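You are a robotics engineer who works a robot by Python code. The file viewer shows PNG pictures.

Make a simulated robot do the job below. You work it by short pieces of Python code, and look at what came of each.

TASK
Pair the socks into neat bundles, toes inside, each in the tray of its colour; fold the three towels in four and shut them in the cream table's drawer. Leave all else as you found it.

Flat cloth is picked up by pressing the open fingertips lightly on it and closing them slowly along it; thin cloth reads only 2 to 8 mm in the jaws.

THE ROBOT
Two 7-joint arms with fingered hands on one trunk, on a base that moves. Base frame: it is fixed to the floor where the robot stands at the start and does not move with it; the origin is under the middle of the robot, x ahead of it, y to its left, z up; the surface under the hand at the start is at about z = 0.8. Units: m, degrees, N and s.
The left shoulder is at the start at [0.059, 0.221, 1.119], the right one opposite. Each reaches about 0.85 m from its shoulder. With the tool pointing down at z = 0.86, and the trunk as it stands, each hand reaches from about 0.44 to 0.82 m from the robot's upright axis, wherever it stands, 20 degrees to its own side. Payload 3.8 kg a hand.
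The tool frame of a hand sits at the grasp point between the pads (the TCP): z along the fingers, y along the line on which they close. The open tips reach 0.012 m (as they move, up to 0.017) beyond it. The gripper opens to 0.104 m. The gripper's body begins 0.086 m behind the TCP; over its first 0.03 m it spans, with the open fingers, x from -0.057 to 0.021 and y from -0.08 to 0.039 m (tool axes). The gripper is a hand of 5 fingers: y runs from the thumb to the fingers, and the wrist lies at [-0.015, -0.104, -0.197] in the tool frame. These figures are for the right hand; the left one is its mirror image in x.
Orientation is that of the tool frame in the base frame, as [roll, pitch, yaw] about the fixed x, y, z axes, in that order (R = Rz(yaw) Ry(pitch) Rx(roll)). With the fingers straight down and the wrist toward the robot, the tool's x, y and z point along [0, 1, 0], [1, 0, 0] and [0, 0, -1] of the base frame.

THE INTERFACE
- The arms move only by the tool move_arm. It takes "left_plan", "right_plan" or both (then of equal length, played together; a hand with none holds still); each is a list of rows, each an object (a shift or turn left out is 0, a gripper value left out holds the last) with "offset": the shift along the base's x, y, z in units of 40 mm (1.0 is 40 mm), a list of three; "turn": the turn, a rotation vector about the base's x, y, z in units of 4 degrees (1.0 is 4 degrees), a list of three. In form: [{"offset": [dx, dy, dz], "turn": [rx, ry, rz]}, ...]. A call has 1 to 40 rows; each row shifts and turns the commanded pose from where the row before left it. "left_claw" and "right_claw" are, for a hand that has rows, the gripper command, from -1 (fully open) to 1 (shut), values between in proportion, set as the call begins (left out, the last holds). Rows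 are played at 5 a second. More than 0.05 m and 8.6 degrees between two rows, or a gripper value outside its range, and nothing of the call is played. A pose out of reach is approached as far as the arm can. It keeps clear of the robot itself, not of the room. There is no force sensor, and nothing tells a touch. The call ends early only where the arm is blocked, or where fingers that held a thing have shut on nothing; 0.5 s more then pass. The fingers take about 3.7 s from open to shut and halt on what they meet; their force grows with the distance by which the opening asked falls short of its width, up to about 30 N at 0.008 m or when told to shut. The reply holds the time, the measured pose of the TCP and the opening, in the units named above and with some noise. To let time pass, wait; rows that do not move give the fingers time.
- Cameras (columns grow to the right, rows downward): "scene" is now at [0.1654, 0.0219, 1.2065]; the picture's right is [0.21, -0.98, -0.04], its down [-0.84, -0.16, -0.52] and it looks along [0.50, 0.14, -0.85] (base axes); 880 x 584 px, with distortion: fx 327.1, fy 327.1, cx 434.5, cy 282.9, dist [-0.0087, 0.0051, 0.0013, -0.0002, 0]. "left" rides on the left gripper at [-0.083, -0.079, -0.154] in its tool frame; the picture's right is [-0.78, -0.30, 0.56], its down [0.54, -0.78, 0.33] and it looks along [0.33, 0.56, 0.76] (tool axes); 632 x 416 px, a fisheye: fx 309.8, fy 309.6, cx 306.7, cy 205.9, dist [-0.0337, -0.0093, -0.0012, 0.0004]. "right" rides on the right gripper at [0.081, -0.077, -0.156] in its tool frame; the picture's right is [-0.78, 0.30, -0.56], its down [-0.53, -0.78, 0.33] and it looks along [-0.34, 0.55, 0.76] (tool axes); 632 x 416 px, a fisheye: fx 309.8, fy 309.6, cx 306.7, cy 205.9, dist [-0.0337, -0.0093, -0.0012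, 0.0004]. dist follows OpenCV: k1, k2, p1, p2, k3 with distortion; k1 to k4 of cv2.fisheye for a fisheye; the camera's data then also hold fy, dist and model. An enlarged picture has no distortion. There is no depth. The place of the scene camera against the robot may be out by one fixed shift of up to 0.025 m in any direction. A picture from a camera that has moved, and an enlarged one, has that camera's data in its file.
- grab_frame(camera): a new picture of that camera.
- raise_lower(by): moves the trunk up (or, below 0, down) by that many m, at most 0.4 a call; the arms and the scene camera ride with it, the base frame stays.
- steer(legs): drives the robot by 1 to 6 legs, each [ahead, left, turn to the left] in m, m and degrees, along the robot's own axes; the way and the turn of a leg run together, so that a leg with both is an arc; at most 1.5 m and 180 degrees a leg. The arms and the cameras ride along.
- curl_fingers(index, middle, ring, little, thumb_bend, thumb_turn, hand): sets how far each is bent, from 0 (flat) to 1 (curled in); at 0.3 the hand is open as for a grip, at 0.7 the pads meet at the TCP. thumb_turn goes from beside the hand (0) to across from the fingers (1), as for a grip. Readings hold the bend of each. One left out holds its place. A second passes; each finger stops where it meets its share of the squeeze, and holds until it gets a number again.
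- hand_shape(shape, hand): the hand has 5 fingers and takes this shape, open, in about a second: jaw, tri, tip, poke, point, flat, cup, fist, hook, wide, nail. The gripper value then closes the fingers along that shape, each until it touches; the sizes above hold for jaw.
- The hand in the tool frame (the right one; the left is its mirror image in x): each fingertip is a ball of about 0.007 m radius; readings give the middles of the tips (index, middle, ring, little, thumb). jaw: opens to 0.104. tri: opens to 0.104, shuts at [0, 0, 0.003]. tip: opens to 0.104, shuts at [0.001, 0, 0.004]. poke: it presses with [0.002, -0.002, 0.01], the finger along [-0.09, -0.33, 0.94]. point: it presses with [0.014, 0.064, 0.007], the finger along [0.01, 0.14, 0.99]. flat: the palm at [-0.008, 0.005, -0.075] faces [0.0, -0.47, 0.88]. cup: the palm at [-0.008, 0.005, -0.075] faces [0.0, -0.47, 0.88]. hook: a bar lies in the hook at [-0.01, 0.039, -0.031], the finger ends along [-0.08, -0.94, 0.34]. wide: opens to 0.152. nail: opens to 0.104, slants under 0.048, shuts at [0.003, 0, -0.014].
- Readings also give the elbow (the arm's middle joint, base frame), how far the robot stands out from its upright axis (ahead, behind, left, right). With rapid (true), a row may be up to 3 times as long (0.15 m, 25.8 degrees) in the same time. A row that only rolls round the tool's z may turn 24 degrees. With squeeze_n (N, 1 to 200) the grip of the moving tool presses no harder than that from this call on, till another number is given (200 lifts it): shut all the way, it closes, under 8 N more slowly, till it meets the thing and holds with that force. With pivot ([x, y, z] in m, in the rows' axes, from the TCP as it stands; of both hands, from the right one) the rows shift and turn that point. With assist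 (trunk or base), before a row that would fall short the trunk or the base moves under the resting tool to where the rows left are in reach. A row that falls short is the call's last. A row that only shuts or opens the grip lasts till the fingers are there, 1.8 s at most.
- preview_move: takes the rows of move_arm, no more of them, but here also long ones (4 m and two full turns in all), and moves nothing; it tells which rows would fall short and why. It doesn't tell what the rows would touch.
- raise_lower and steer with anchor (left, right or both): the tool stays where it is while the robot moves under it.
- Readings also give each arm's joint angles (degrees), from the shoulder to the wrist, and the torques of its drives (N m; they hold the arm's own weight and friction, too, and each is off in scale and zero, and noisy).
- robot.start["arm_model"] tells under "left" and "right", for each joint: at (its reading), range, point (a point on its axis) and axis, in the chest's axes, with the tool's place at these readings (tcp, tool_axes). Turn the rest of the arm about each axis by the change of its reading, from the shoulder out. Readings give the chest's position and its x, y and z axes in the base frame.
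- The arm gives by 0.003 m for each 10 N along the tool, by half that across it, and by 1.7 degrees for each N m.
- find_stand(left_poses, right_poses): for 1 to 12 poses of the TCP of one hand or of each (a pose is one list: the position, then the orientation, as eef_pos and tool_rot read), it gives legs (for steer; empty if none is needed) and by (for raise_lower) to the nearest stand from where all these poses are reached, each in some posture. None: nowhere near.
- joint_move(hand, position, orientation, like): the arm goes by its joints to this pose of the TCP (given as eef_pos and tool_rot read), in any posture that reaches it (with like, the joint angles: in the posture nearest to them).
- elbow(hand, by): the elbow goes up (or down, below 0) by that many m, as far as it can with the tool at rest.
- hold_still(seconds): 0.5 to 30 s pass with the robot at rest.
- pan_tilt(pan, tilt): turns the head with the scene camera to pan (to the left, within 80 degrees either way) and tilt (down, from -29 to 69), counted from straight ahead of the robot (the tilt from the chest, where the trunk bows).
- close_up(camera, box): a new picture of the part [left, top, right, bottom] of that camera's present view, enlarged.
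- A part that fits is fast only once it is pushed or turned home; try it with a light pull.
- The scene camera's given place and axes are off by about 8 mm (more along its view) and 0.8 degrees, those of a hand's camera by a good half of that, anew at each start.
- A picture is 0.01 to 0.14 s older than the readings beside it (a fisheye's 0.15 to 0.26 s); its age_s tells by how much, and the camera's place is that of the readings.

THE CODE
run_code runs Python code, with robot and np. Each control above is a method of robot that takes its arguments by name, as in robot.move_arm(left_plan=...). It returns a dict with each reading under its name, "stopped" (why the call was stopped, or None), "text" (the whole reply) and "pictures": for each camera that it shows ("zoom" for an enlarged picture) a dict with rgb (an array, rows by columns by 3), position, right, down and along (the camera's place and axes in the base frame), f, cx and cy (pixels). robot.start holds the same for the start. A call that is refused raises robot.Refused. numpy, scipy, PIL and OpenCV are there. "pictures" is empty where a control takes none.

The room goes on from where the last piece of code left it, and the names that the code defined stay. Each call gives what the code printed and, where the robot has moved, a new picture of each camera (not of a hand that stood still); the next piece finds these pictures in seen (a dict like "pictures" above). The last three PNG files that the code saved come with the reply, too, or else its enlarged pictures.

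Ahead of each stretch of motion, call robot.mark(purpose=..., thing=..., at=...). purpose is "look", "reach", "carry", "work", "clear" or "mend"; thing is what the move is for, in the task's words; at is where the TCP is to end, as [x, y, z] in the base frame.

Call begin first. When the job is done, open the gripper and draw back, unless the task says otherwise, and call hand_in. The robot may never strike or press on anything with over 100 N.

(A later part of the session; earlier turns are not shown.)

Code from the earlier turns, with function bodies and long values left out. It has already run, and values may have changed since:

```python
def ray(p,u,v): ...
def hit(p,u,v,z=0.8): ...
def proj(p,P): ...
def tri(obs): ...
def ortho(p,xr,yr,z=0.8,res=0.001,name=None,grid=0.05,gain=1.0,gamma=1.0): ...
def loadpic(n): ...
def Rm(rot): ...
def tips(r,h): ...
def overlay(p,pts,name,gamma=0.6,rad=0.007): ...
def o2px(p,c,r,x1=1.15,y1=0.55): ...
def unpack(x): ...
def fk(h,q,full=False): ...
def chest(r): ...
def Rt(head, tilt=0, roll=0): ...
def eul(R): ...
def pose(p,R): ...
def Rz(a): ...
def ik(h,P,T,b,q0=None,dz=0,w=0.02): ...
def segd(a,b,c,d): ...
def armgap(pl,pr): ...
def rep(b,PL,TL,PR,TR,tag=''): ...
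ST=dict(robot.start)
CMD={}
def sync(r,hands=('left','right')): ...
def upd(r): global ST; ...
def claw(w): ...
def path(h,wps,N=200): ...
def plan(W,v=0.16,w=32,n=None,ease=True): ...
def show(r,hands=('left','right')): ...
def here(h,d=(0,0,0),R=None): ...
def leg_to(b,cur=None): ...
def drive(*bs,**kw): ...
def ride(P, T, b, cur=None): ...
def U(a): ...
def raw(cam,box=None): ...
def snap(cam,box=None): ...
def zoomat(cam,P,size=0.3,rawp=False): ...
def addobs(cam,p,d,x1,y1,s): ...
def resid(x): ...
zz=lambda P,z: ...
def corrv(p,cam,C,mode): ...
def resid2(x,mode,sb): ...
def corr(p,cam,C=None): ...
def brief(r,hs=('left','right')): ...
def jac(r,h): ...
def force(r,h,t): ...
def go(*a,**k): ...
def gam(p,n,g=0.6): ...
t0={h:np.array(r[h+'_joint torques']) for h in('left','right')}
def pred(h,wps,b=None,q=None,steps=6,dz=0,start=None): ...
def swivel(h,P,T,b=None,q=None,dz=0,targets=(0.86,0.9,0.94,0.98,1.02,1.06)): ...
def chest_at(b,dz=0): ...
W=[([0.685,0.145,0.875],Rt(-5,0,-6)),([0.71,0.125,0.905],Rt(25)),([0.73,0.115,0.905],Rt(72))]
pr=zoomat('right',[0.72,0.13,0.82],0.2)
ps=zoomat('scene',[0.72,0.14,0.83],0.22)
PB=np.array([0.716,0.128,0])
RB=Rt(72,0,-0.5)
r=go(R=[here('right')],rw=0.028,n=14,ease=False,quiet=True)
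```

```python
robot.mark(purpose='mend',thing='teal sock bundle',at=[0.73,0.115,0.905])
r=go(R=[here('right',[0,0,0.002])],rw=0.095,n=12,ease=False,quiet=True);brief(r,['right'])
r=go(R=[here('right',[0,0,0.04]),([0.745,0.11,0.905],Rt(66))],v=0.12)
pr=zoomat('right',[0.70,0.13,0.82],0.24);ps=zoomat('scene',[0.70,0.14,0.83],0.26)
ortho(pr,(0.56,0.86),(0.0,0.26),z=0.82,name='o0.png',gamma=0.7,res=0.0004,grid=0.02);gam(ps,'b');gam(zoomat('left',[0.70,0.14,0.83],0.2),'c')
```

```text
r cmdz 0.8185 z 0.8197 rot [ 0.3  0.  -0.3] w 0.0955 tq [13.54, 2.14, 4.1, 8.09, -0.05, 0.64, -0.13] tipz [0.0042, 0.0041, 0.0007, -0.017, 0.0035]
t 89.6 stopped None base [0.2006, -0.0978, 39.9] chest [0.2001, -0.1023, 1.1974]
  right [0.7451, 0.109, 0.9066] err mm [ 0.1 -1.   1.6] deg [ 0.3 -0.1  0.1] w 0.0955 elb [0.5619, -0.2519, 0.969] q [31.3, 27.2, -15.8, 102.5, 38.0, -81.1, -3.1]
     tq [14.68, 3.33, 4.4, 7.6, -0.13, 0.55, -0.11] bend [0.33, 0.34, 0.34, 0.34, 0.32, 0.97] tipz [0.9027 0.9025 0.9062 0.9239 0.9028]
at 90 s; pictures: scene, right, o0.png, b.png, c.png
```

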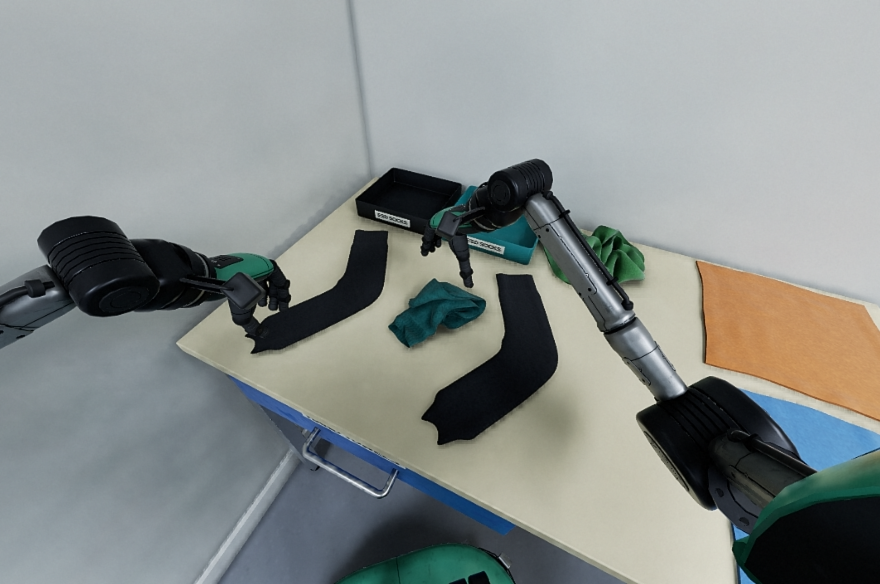

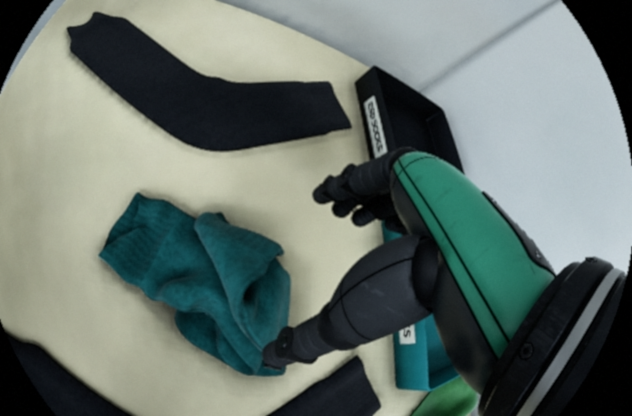

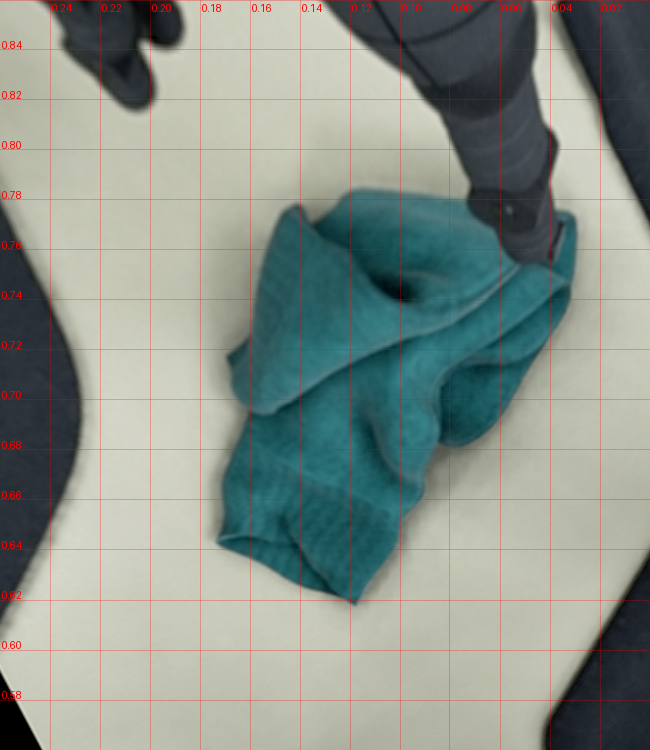

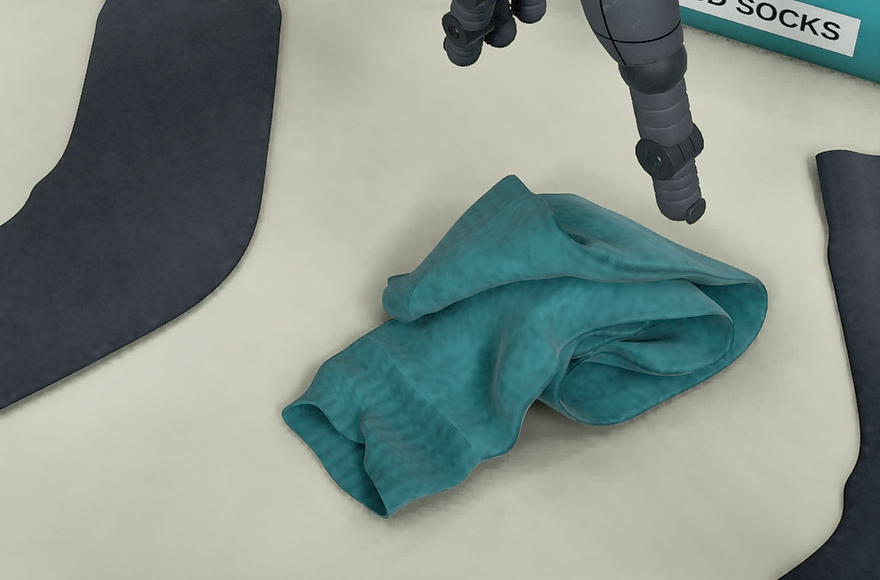

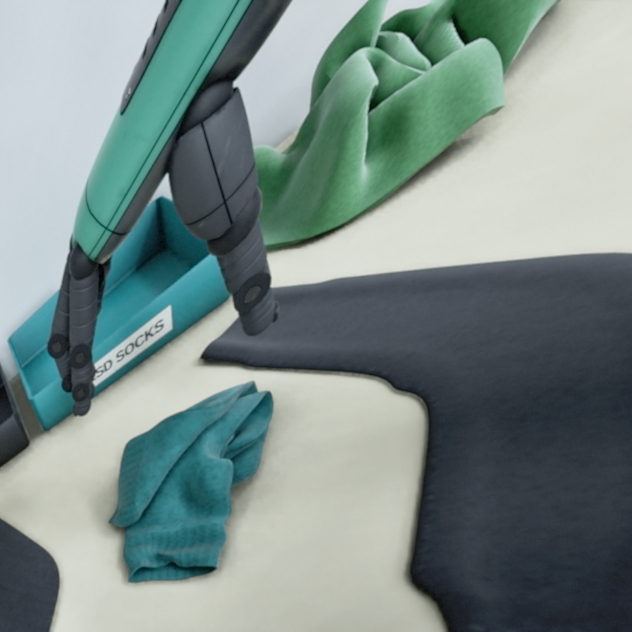

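```python
def press(T,thr=2.5,step=0.002,maxn=4,verbose=True):
    # T: {hand:(pos,R)} first aim; goes on down in small steps until a light touch
    base={h:np.array(ST[h+'_joint torques']) for h in T}
    r=go(**{h[0].upper():[T[h]] for h in T},v=0.05,ease=False,quiet=True)
    for i in range(maxn+1):
        F={h:force(r,h,base[h])[2] for h in T};E={h:r[h+'_eef_pos'][2]-CMD[h][0][2] for h in T}
        if verbose: print('  press',{h:(round(float(CMD[h][0][2]),4),round(float(F[h]),1),round(float(E[h])*1000,1)) for h in T})
        todo=[h for h in T if F[h]<thr]
        if not todo or i==maxn: break
        r=go(**{h[0].upper():[here(h,[0,0,-step])] for h in todo},n=1,ease=False,quiet=True)
    return r
robot.mark(purpose='mend',thing='cuff of the teal sock',at=[0.648,0.138,0.816])
P=np.array([0.648,0.138,0]);RR=Rt(70,0,-1)
W=[([0.66,0.135,0.875],RR),(zz(P,0.835),RR)];pred('right',W)
r=go(R=W,rw=0.045,v=0.12,quiet=True)
r=press({'right':(zz(P,0.8155),RR)})
r=go(R=[here('right')],rw=0,n=9,ease=False,quiet=True);brief(r,['right'])
r=go(R=[([0.675,0.135,0.875],RR),([0.76,0.125,0.925],Rt(80)),([0.84,0.13,0.895],Rt(88)),([0.87,0.135,0.86],Rt(90))],v=0.13)
gam(zoomat('scene',[0.75,0.13,0.83],0.3),'b');gam(zoomat('left',[0.74,0.13,0.83],0.2),'c')
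```

```text
right [0.66  0.135 0.875] err 0.0 q [ 24.  24. -23. 111.  31. -79.   2.] elbow [ 0.528 -0.256  0.945] minz 0.945
right [0.648 0.138 0.835] err 0.0 q [ 20.  23. -25. 109.  28. -73.   2.] elbow [ 0.513 -0.264  0.937] minz 0.937
  press {'right': (0.8155, 1.5, 2.0)}
  press {'right': (0.8135, 4.1, 3.4)}
r cmdz 0.8135 z 0.8174 rot [ 0.1 -0.3 -0.3] w 0.0 tq [9.83, 1.11, 2.58, 6.54, -0.07, 0.21, -0.13] tipz [0.0053, 0.0036, 0.0005, -0.0125, 0.0038]
t 100.7 stopped None base [0.2006, -0.0978, 39.9] chest [0.1999, -0.1022, 1.1975]
  right [0.8704, 0.1345, 0.8615] err mm [ 0.4 -0.5  1.5] deg [ 0. -0.  0.] w 0.0 elb [0.617, -0.1622, 1.0551] q [59.7, 20.6, -19.5, 43.9, 57.5, -72.8, -55.2]
     tq [18.96, 2.4, 2.95, 8.31, 0.34, 0.35, -0.1] bend [0.69, 0.7, 0.72, 0.72, 0.7, 1.0] tipz [0.8562 0.8579 0.861  0.874  0.8577]
at 101 s; pictures: scene, right, b.png, c.png
```

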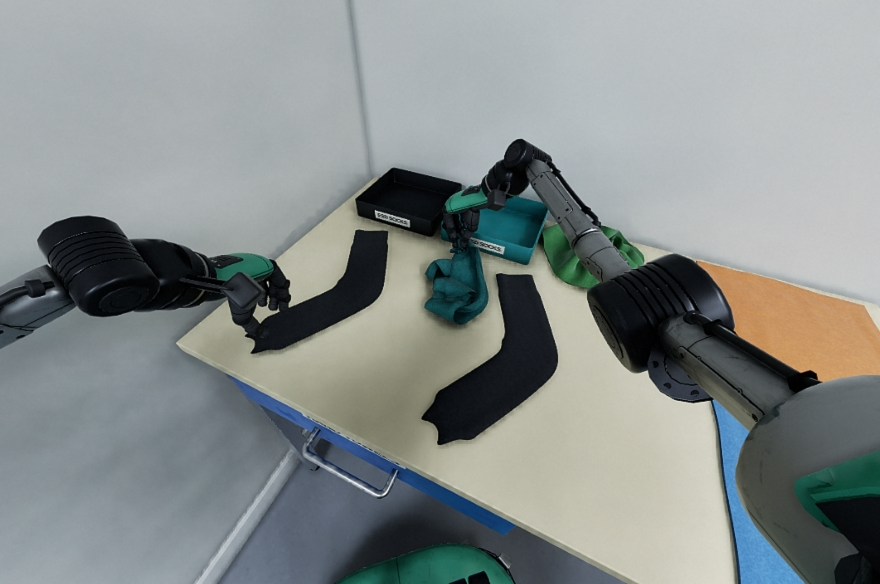

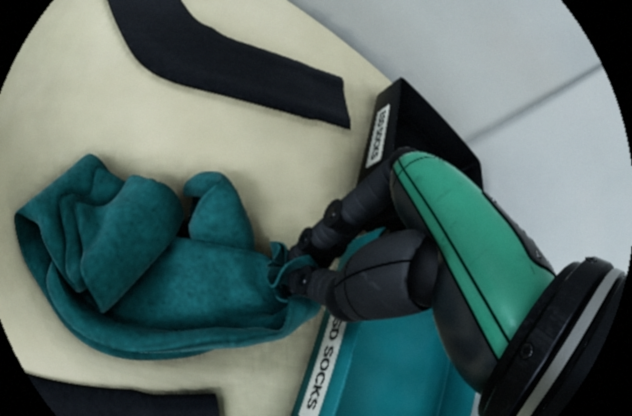

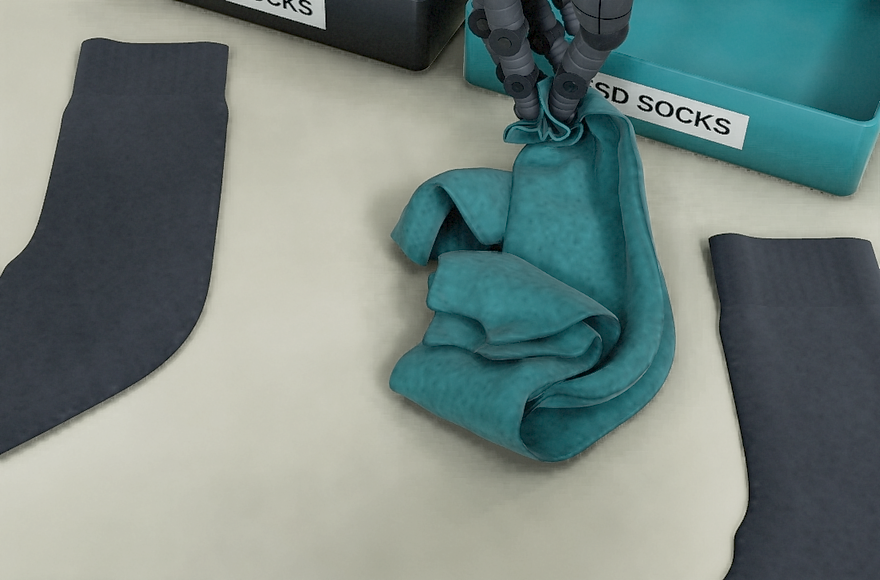

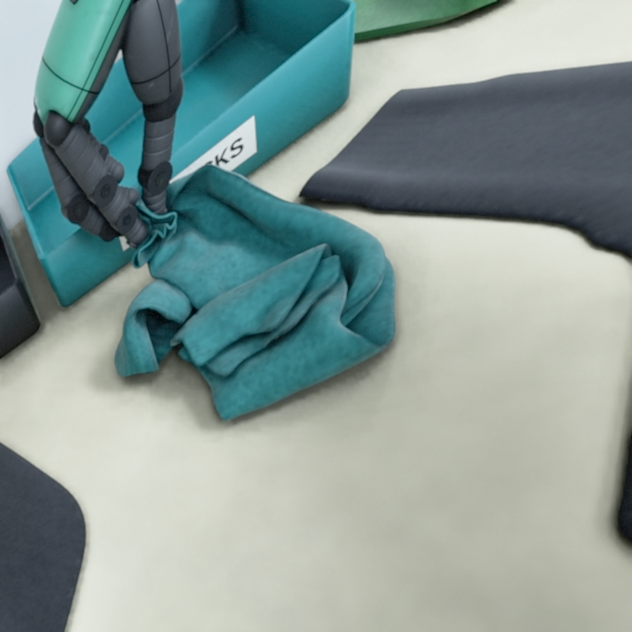

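```python
ps=zoomat('scene',[0.74,0.13,0.82],0.26);pr=snap('right')
ortho(ps,(0.62,0.92),(0.0,0.26),z=0.818,name='o0.png',gamma=0.7,res=0.0004,grid=0.02);
ortho(pr,(0.62,0.92),(0.0,0.26),z=0.818,name='o1.png',gamma=0.7,res=0.0004,grid=0.02);
print('right here')
pred('right',[([0.72,0.13,0.9],Rt(0)),([0.71,0.13,0.816],Rt(-10)),([0.68,0.15,1.0],Rt(0,0,-15)),([0.62,0.17,1.12],Rt(5,0,-35)),([0.78,0.15,1.0],Rt(0,0,-15)),([0.89,0.15,0.82],Rt(0))]);
for b in[(0.2,-0.098,0),(0.2,-0.098,15)]:
    print('left',b)
    st=ride(*CMD['left'],ST['robot x, y, heading'],cur=b)
    pred('left',[([0.70,0.15,0.9],Rt(-10)),([0.71,0.13,0.816],Rt(-15)),([0.68,0.15,1.0],Rt(-10,0,-15)),([0.61,0.17,1.12],Rt(0,0,-25)),([0.78,0.15,1.0],Rt(0,0,-15)),([0.88,0.15,0.82],Rt(0)),([1.0,0.10,0.84],Rt(0,0,-20))],b=b,start=st);
```

```text
right here
right [0.72 0.13 0.9 ] err 0.0 q [  33.    6.  -24.  100.  -17. -104.   55.] elbow [ 0.506 -0.157  0.948] minz 0.948
right [0.71  0.13  0.816] err 0.0 q [ 28.   3. -26.  90. -23. -98.  69.] elbow [ 0.479 -0.161  0.934] minz 0.934
right [0.68 0.15 1.  ] err 0.0 q [  37.   -0.  -33.  108.  -35. -112.   52.] elbow [ 0.495 -0.121  0.958] minz 0.936
right [0.62 0.17 1.12] err 0.0 q [  42.   -8.  -44.  114.  -56. -112.   40.] elbow [ 0.476 -0.077  0.977] minz 0.959
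right [0.78 0.15 1.  ] err 0.0 q [ 41.  -3. -18.  96. -35. -97.  43.] elbow [ 0.503 -0.103  0.973] minz 0.967
right [0.89 0.15 0.82] err 0.0 q [ 52.   0.  -6.  49. -22. -70.  48.] elbow [ 0.55  -0.095  1.015] minz 0.972
left (0.2, -0.098, 0)
left [0.7  0.15 0.9 ] err 0.0 q [ 52.  69. -57. 115.  50. -58.  39.] elbow [0.339 0.383 1.115] minz 1.083
left [0.71  0.13  0.816] err 0.0 q [ 47.  61. -62. 106.  44. -48.  36.] elbow [0.353 0.363 1.079] minz 1.079
left [0.68 0.15 1.  ] err 0.0 q [ 51.  84. -51. 132.  46. -50.  51.] elbow [0.286 0.408 1.17 ] minz 1.093
left [0.61 0.17 1.12] err 34.9 q [ 46. 106. -24. 141.  69. -51.  56.] elbow [0.211 0.404 1.264] minz 1.185
left [0.78 0.15 1.  ] err 17.2 q [ 49.  57. -41. 112.  36. -66.  44.] elbow [0.372 0.356 1.084] minz 1.084
left [0.88 0.15 0.82] err 0.0 q [ 58.  29. -51.  58.  40. -53.  23.] elbow [0.458 0.245 1.048] minz 1.048
left [1.   0.1  0.84] err 9.4 q [ 73.   4. -53.  11.  37. -17.  17.] elbow [0.512 0.118 1.097] minz 1.050
left (0.2, -0.098, 15)
left [0.7  0.15 0.9 ] err 0.0 q [ 60.  44. -62. 102.  49. -63.  28.] elbow [0.317 0.35  1.072] minz 1.072
left [0.71  0.13  0.816] err 0.0 q [ 55.  38. -67.  92.  46. -52.  23.] elbow [0.324 0.327 1.044] minz 1.044
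left [0.68 0.15 1.  ] err 0.0 q [ 59.  55. -54. 120.  46. -59.  36.] elbow [0.273 0.382 1.096] minz 1.052
left [0.61 0.17 1.12] err 0.0 q [ 62.  70. -42. 140.  47. -68.  53.] elbow [0.216 0.409 1.147] minz 1.104
left [0.78 0.15 1.  ] err 0.0 q [ 67.  37. -59.  98.  37. -63.  40.] elbow [0.354 0.331 1.088] minz 1.088
left [0.88 0.15 0.82] err 1.8 q [ 75.  -6. -56.  11.  51. -39.   0.] elbow [0.458 0.143 1.11 ] minz 1.075
left [1.   0.1  0.84] err 60.4 q [ 73. -10. -67.  11.  32. -13.  30.] elbow [0.455 0.118 1.098] minz 1.098
at 101 s; pictures: o0.png, o1.png
```

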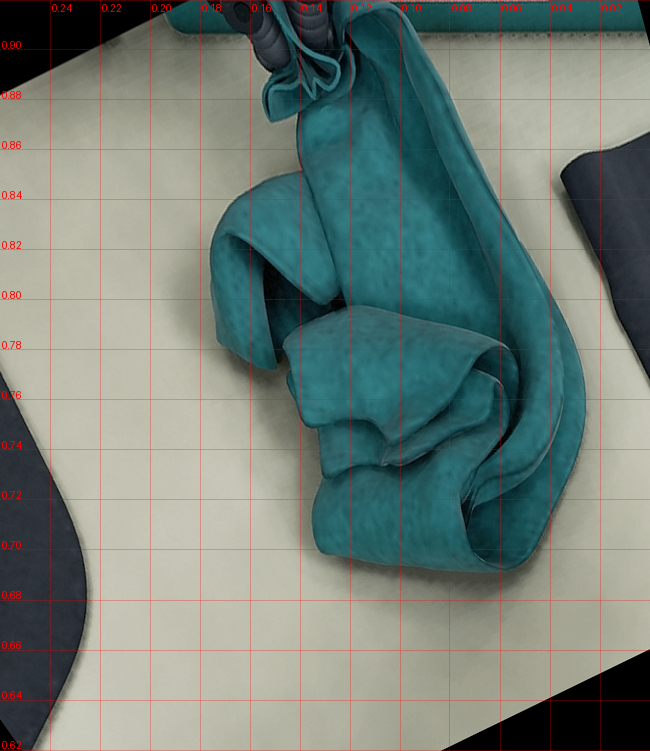

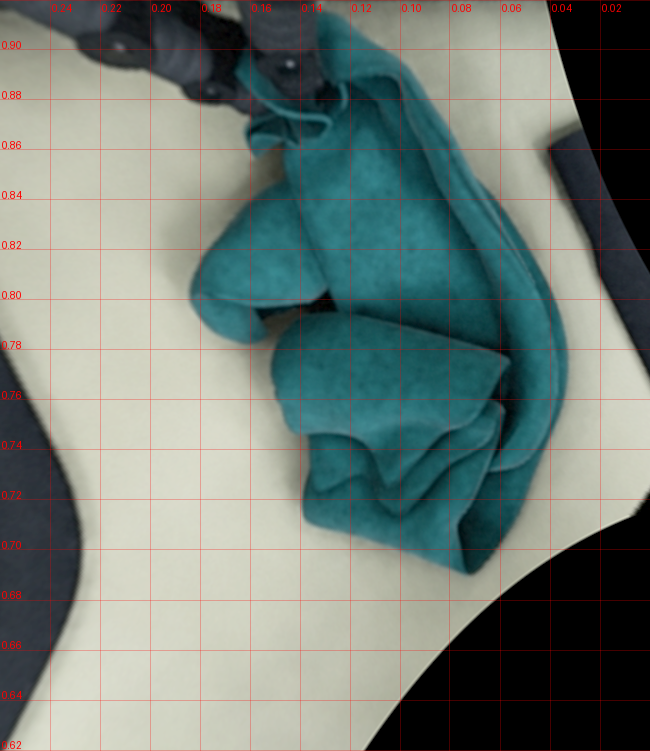

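```python
robot.mark(purpose='mend',thing='toes of the teal socks',at=[0.7735,0.112,0.828])
r=go(R=[here('right',[0,0,-0.012])],rw=0.045,n=4,ease=False,quiet=True)
W=[([0.865,0.13,0.885],Rt(80)),([0.80,0.115,0.89],Rt(15)),([0.7735,0.112,0.862],Rt(-10,0,5))];pred('right',W)
r=go(R=W,v=0.12,w=40)
ps=zoomat('scene',[0.76,0.11,0.82],0.22);pr=zoomat('right',[0.77,0.11,0.82],0.16)
ortho(pr,(0.62,0.92),(0.0,0.26),z=0.825,name='o1.png',gamma=0.7,res=0.0004,grid=0.02);gam(pr,'a');gam(zoomat('left',[0.77,0.11,0.83],0.16),'c')
```

```text
right [0.865 0.13  0.885] err 0.0 q [ 54.  24. -19.  59.  53. -73. -38.] elbow [ 0.612 -0.185  1.035] minz 1.035
right [0.8   0.115 0.89 ] err 0.0 q [ 36.  16. -20.  93.   0. -89.  41.] elbow [ 0.549 -0.191  0.966] minz 0.966
right [0.774 0.112 0.862] err 0.0 q [  37.    8.  -20.   87.  -12. -101.   62.] elbow [ 0.528 -0.157  0.961] minz 0.961
t 106.0 stopped None base [0.2006, -0.0978, 39.9] chest [0.2002, -0.1021, 1.1976]
  right [0.7736, 0.1115, 0.8634] err mm [ 0.1 -0.5  1.4] deg [-0.1 -0.2 -0.2] w 0.0453 elb [0.543, -0.168, 0.9681] q [38.7, 12.4, -24.8, 87.1, -6.8, -101.8, 66.1]
     tq [15.94, 0.61, 2.97, 7.82, -0.74, 0.11, -0.19] bend [0.53, 0.53, 0.53, 0.53, 0.52, 1.0] tipz [0.8566 0.8567 0.8609 0.873  0.863 ]
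at 106 s; pictures: scene, right, o1.png, a.png, c.png
```

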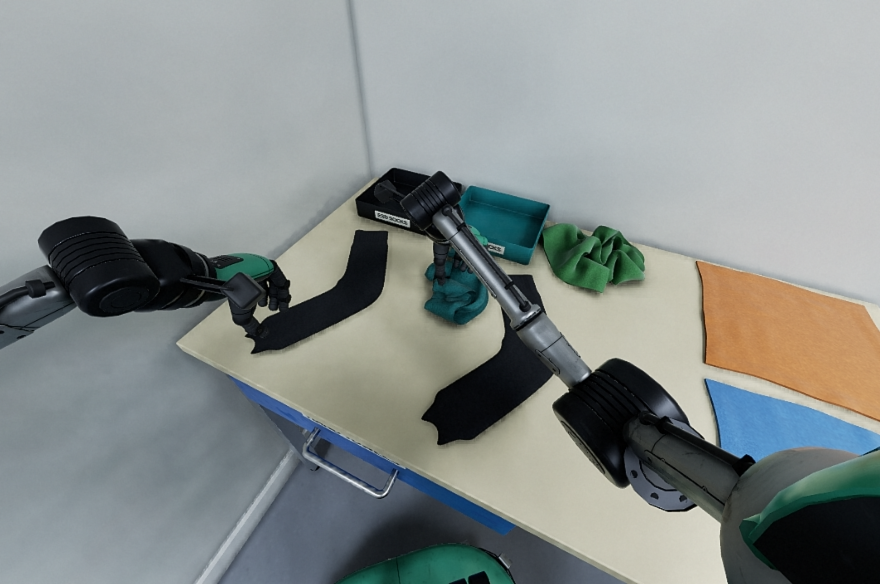

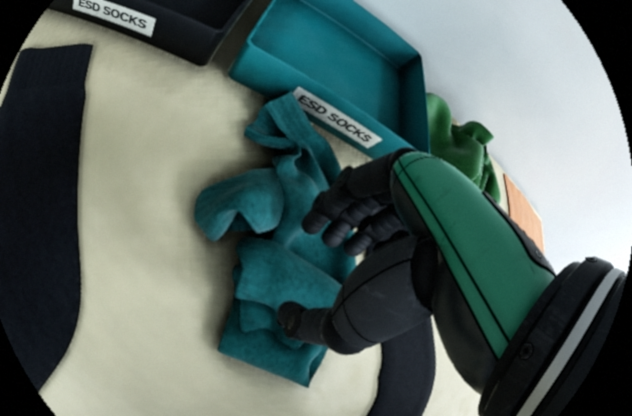

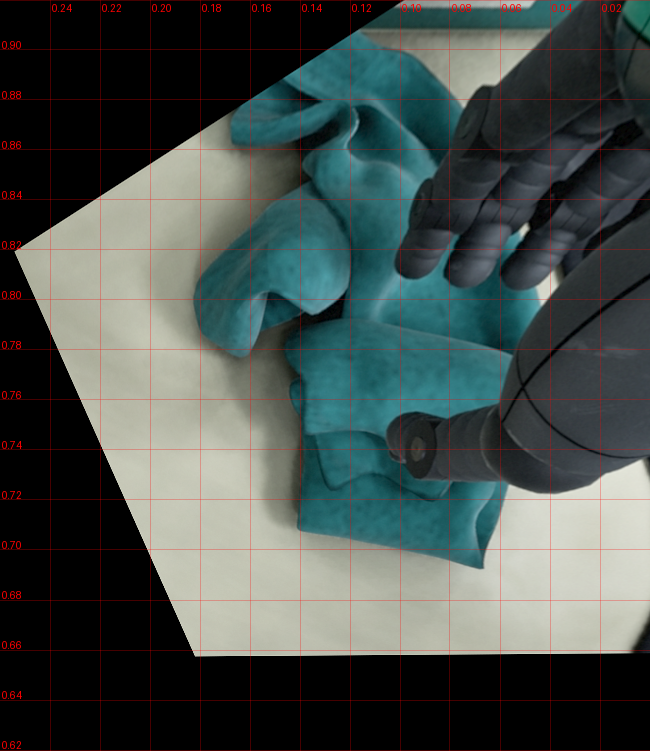

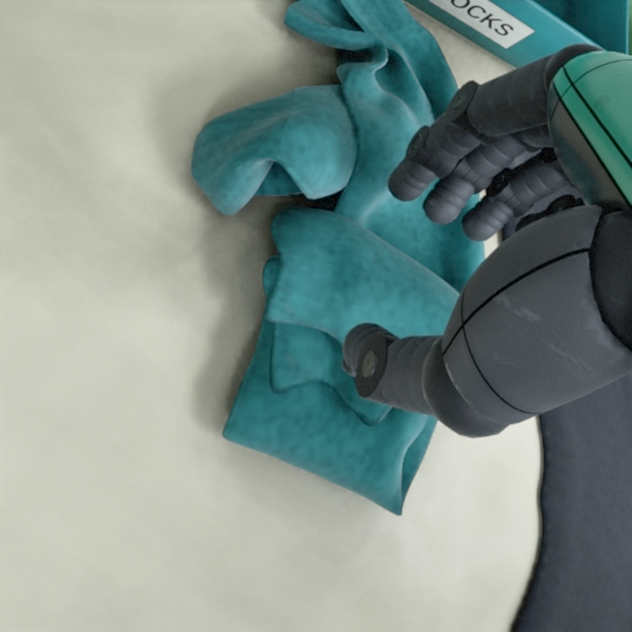

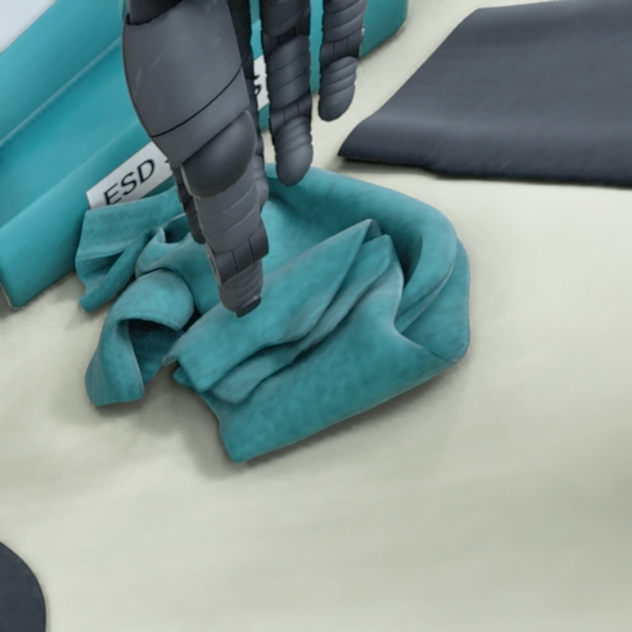

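```python
r=go(R=[([0.774,0.108,0.827],Rt(-10,0,7))],v=0.06,quiet=True)
r=go(R=[here('right',[0,0,0.001])],rw=0,n=9,ease=False,quiet=True);brief(r,['right'])
r=go(R=[([0.765,0.11,0.87],Rt(-8,0,0)),([0.755,0.11,0.93],Rt(-3,0,-10))],v=0.1)
gam(zoomat('scene',[0.76,0.11,0.86],0.3),'b');gam(zoomat('left',[0.76,0.11,0.87],0.22),'c')
```

```text
r cmdz 0.8280 z 0.8297 rot [-0.1 -0.1 -0.2] w 0.0 tq [15.28, 0.59, 2.7, 7.83, -0.7, 0.1, -0.15] tipz [0.0045, 0.0037, -0.0004, -0.0125, 0.0029]
t 113.9 stopped None base [0.2006, -0.0978, 39.9] chest [0.1998, -0.1022, 1.1979]
  right [0.7551, 0.1096, 0.9312] err mm [ 0.1 -0.4  1.2] deg [-0.1  0.  -0. ] w 0.0 elb [0.5499, -0.188, 0.968] q [37.5, 17.0, -32.0, 102.8, -14.4, -105.1, 63.4]
     tq [15.54, 0.3, 3.52, 7.51, -0.97, 0.21, -0.18] bend [0.67, 0.71, 0.72, 0.72, 0.69, 1.0] tipz [0.9268 0.9283 0.9315 0.9439 0.9268]
at 114 s; pictures: scene, right, b.png, c.png
```

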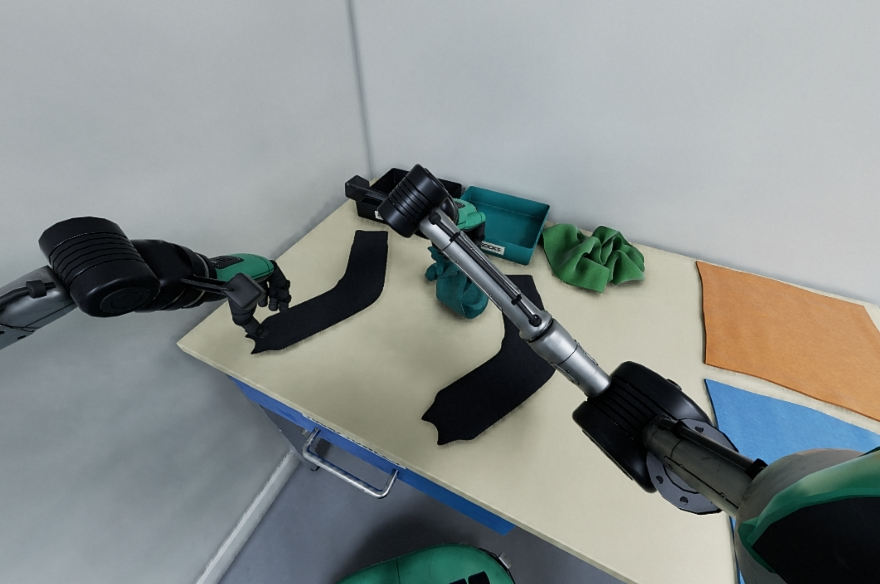

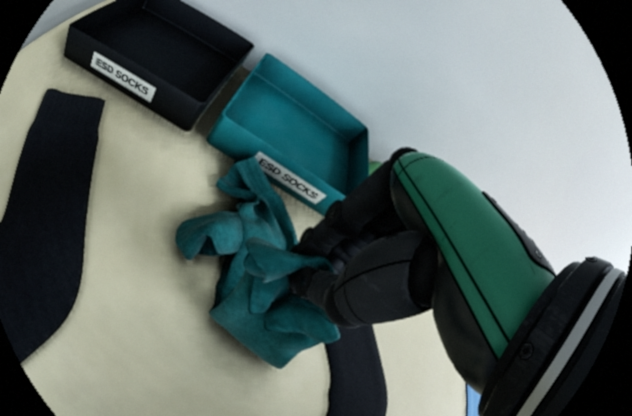

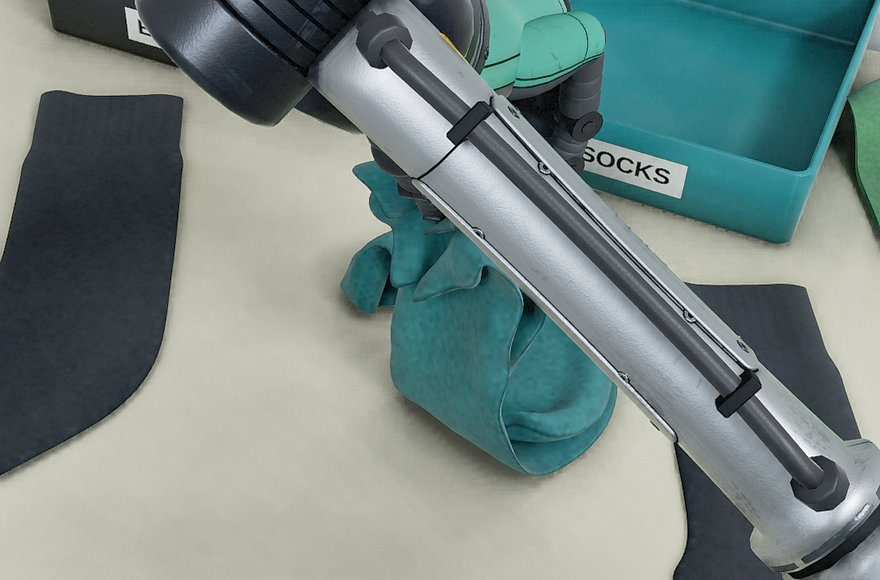

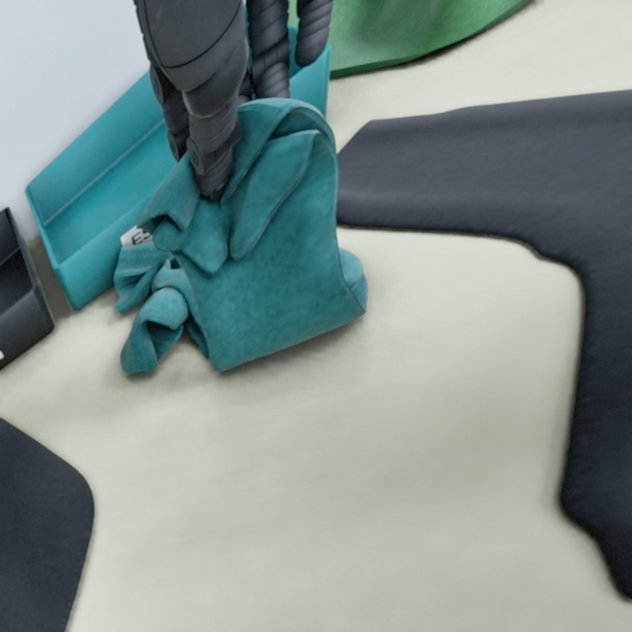

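```python
W=[([0.78,0.12,1.05],Rt(3,0,-25)),([0.84,0.15,1.19],Rt(5,0,-45))];pred('right',W)
r=go(R=W,v=0.16)
gam(zoomat('scene',[0.84,0.15,1.0],0.6),'b');gam(snap('left'),'c')
```

```text
right [0.78 0.12 1.05] err 0.0 q [  47.   20.  -35.  108.  -18. -105.   56.] elbow [ 0.584 -0.178  1.003] minz 0.972
right [0.84 0.15 1.19] err 0.0 q [ 63.  21. -38.  99. -24. -93.  52.] elbow [ 0.618 -0.151  1.064] minz 1.012
t 116.9 stopped None base [0.2006, -0.0978, 39.9] chest [0.2, -0.1022, 1.1976]
  right [0.8404, 0.1495, 1.1914] err mm [ 0.4 -0.5  1.4] deg [0.2 0.1 0. ] w 0.0 elb [0.618, -0.15, 1.064] q [63.0, 20.4, -37.7, 99.2, -24.0, -93.6, 51.4]
     tq [17.11, 0.48, 4.77, 5.78, -1.18, 0.65, -0.11] bend [0.66, 0.71, 0.72, 0.72, 0.69, 1.0] tipz [1.1914 1.1907 1.1908 1.2015 1.1831]
at 117 s; pictures: scene, right, b.png, c.png
```

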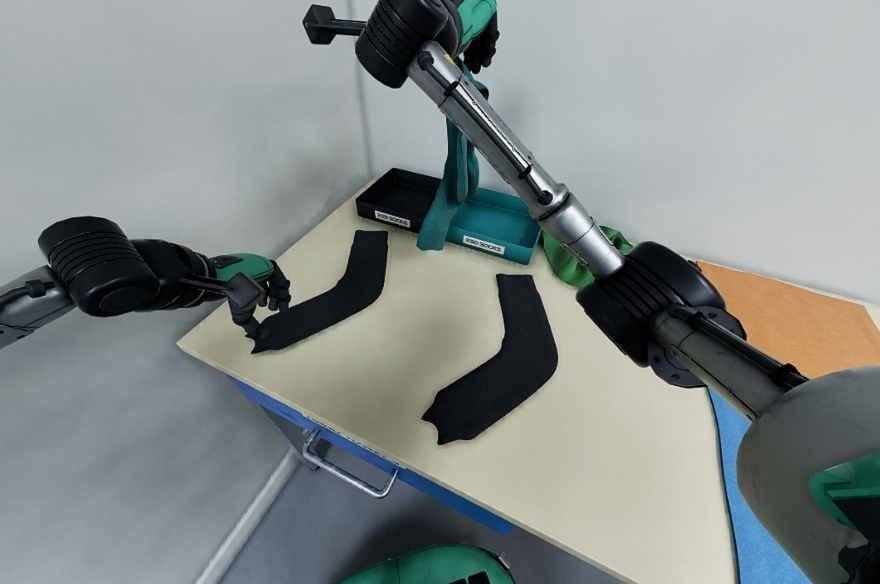

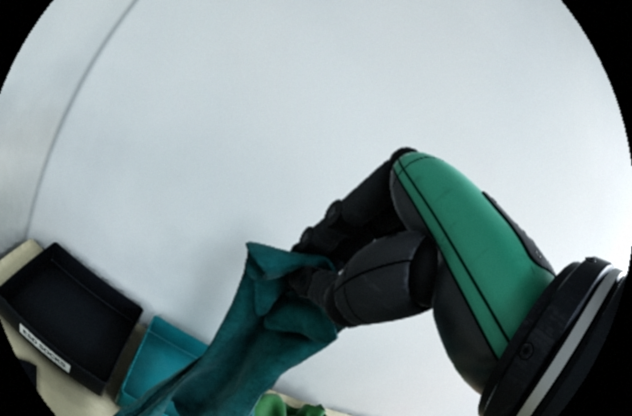

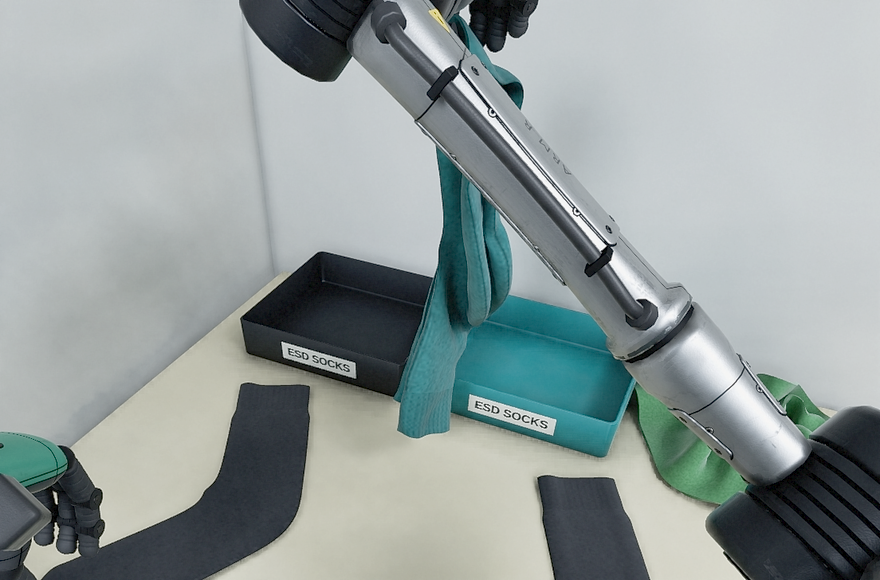

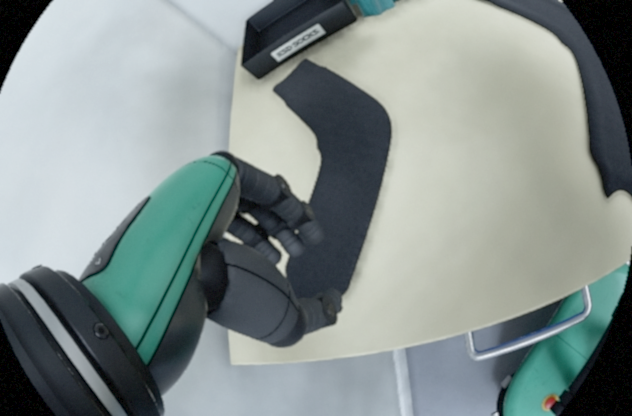

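```python
gam(snap('scene',[380,100,540,270]),'b');gam(snap('right',[100,230,380,416]),'c')
p=snap('scene')
for uv in[(417,248),(442,249),(478,185),(465,203)]:
    d=ray(p,*uv);o=p['position'];print(uv,[np.round(o+d*(x-o[0])/d[0],3) for x in(0.80,0.82,0.84,0.86)])
```

```text
(417, 248) [array([0.8  , 0.199, 0.868]), array([0.82 , 0.209, 0.849]), array([0.84, 0.22, 0.83]), array([0.86 , 0.231, 0.811])]
(442, 249) [array([0.8  , 0.143, 0.886]), array([0.82 , 0.151, 0.868]), array([0.84 , 0.159, 0.85 ]), array([0.86 , 0.167, 0.832])]
(478, 185) [array([0.8  , 0.086, 1.04 ]), array([0.82 , 0.091, 1.029]), array([0.84 , 0.097, 1.018]), array([0.86 , 0.103, 1.006])]
(465, 203) [array([0.8  , 0.104, 1.002]), array([0.82 , 0.111, 0.989]), array([0.84 , 0.118, 0.976]), array([0.86 , 0.124, 0.963])]
at 122 s; pictures: b.png, c.png
```

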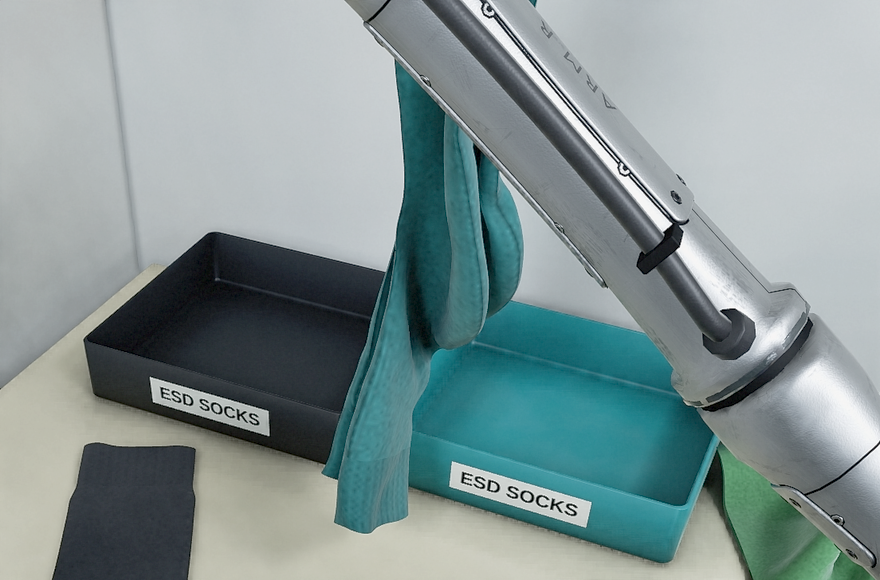

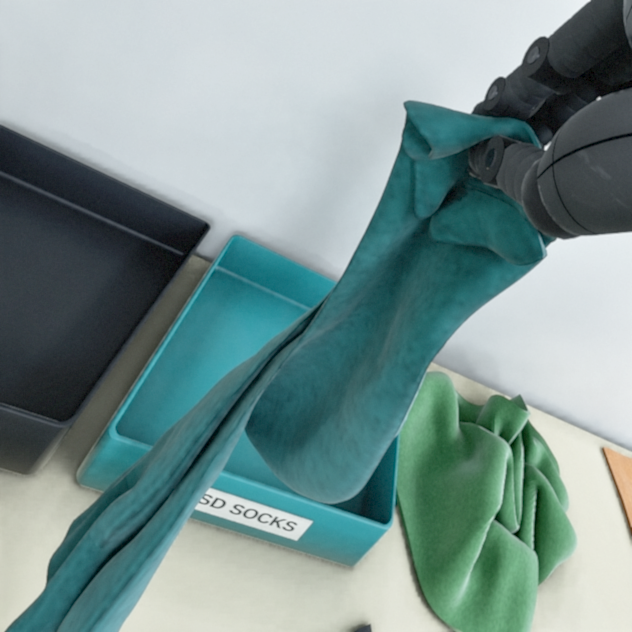

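```python
WR=[([0.885,0.16,1.165],Rt(-3,0,-42)),([0.84,0.13,1.13],Rt(-3,0,-38)),([0.78,0.105,1.06],Rt(-3,0,-30))]
WL=[([0.50,0.30,0.96],Rt(17,0,-8)),([0.50,0.33,1.0],Rt(20,0,-17)),([0.49,0.36,1.04],Rt(25,0,-25))]
q=pred('right',WR);pred('left',WL)
pred('right',[([0.72,0.105,0.98],Rt(-3,0,-22)),([0.65,0.135,0.91],Rt(-5,0,-15)),([0.59,0.165,0.83],Rt(-8,0,-10))],q=q,start=WR[-1])
robot.mark(purpose='mend',thing='teal socks',at=[0.59,0.165,0.83])
r=go(L=WL,R=WR,v=0.10)
gam(zoomat('scene',[0.82,0.15,0.88],0.4),'b')
```

```text
right [0.885 0.16  1.165] err 0.0 q [ 67.  16. -39.  83. -27. -92.  57.] elbow [ 0.613 -0.123  1.079] minz 1.065
right [0.84 0.13 1.13] err 0.0 q [  59.   19.  -38.   97.  -26. -100.   56.] elbow [ 0.607 -0.151  1.045] minz 1.045
right [0.78  0.105 1.06 ] err 0.0 q [  48.   20.  -37.  109.  -25. -108.   58.] elbow [ 0.585 -0.179  1.003] minz 1.003
left [0.5  0.3  0.96] err 0.0 q [ 57.  56. -58. 125.  44. -65.  42.] elbow [0.057 0.365 1.091] minz 1.079
left [0.5  0.33 1.  ] err 0.0 q [ 55.  62. -54. 128.  40. -59.  46.] elbow [0.031 0.366 1.106] minz 1.094
left [0.49 0.36 1.04] err 0.0 q [ 54.  68. -50. 131.  34. -56.  53.] elbow [0.004 0.364 1.122] minz 1.108
right [0.72  0.105 0.98 ] err 0.0 q [  38.   18.  -40.  113.  -26. -112.   64.] elbow [ 0.551 -0.191  0.967] minz 0.967
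right [0.65  0.135 0.91 ] err 0.0 q [  30.    7.  -43.  107.  -33. -112.   70.] elbow [ 0.492 -0.167  0.938] minz 0.938
right [0.59  0.165 0.83 ] err 0.0 q [  25.   -1.  -47.   95.  -35. -109.   81.] elbow [ 0.448 -0.15   0.927] minz 0.927
t 124.6 stopped None base [0.2006, -0.0978, 39.9] chest [0.1999, -0.1022, 1.1977]
  left [0.4892, 0.3598, 1.0407] err mm [-0.8 -0.2  0.7] deg [-0.1  0.3  0.1] w 0.031 elb [0.004, 0.3641, 1.119] q [52.9, 67.4, -48.2, 131.1, 34.6, -56.4, 51.9]
     tq [9.72, 4.6, 7.3, 2.11, -0.59, 0.49, 0.12] bend [0.58, 0.58, 0.59, 0.58, 0.58, 1.0] tipz [1.0462 1.0464 1.0504 1.0623 1.0283]
  right [0.7801, 0.1044, 1.0615] err mm [ 0.1 -0.6  1.5] deg [-0.  -0.3 -0. ] w 0.0 elb [0.583, -0.178, 1.001] q [47.2, 20.1, -36.8, 109.4, -26.0, -107.9, 57.5]
     tq [16.08, -0.36, 4.71, 5.83, -1.02, 0.38, -0.17] bend [0.67, 0.71, 0.72, 0.72, 0.69, 1.0] tipz [1.0596 1.0597 1.0613 1.0733 1.0544]
at 125 s; pictures: scene, right, left, b.png
```

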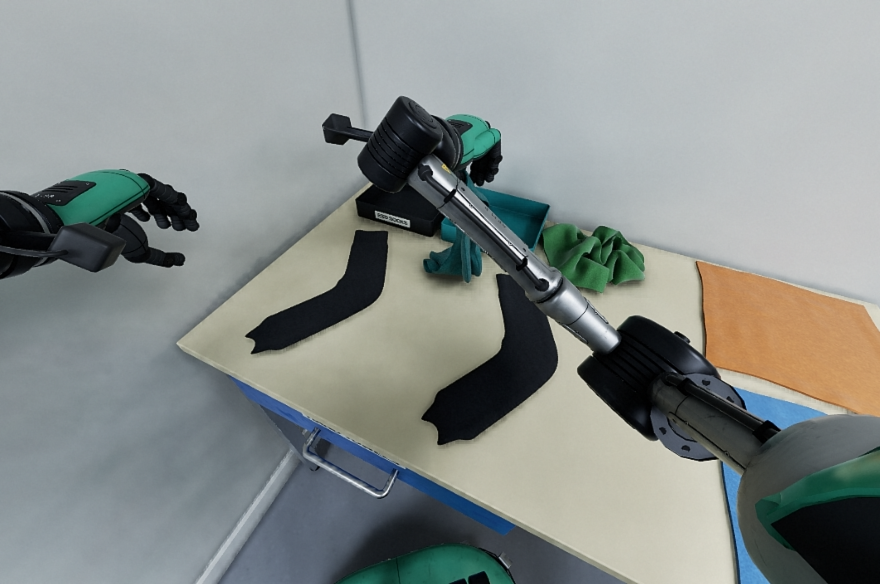

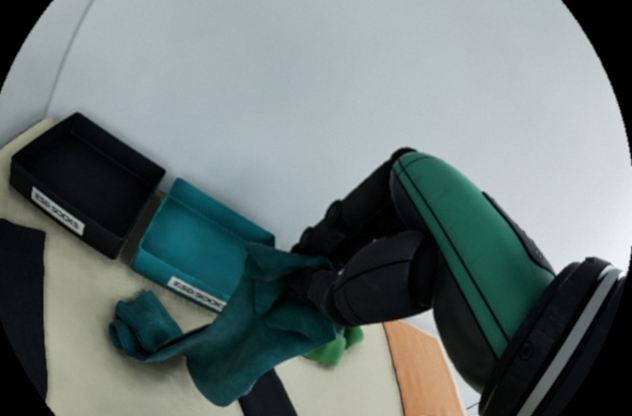

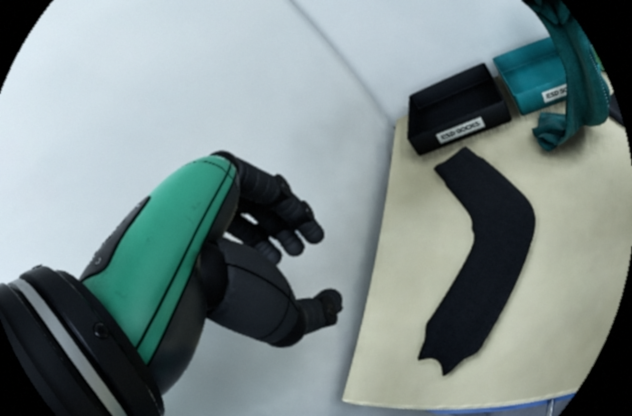

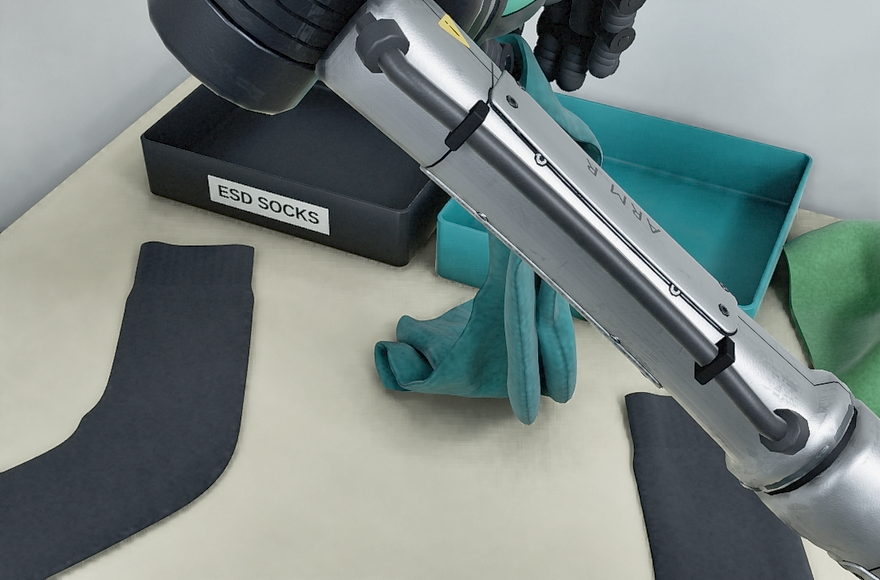

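```python
gam(snap('scene',[410,225,500,295]),'a');gam(snap('right',[90,260,290,416]),'b');gam(snap('left',[500,40,632,170]),'c')
```

```text
at 125 s; pictures: a.png, b.png, c.png
```

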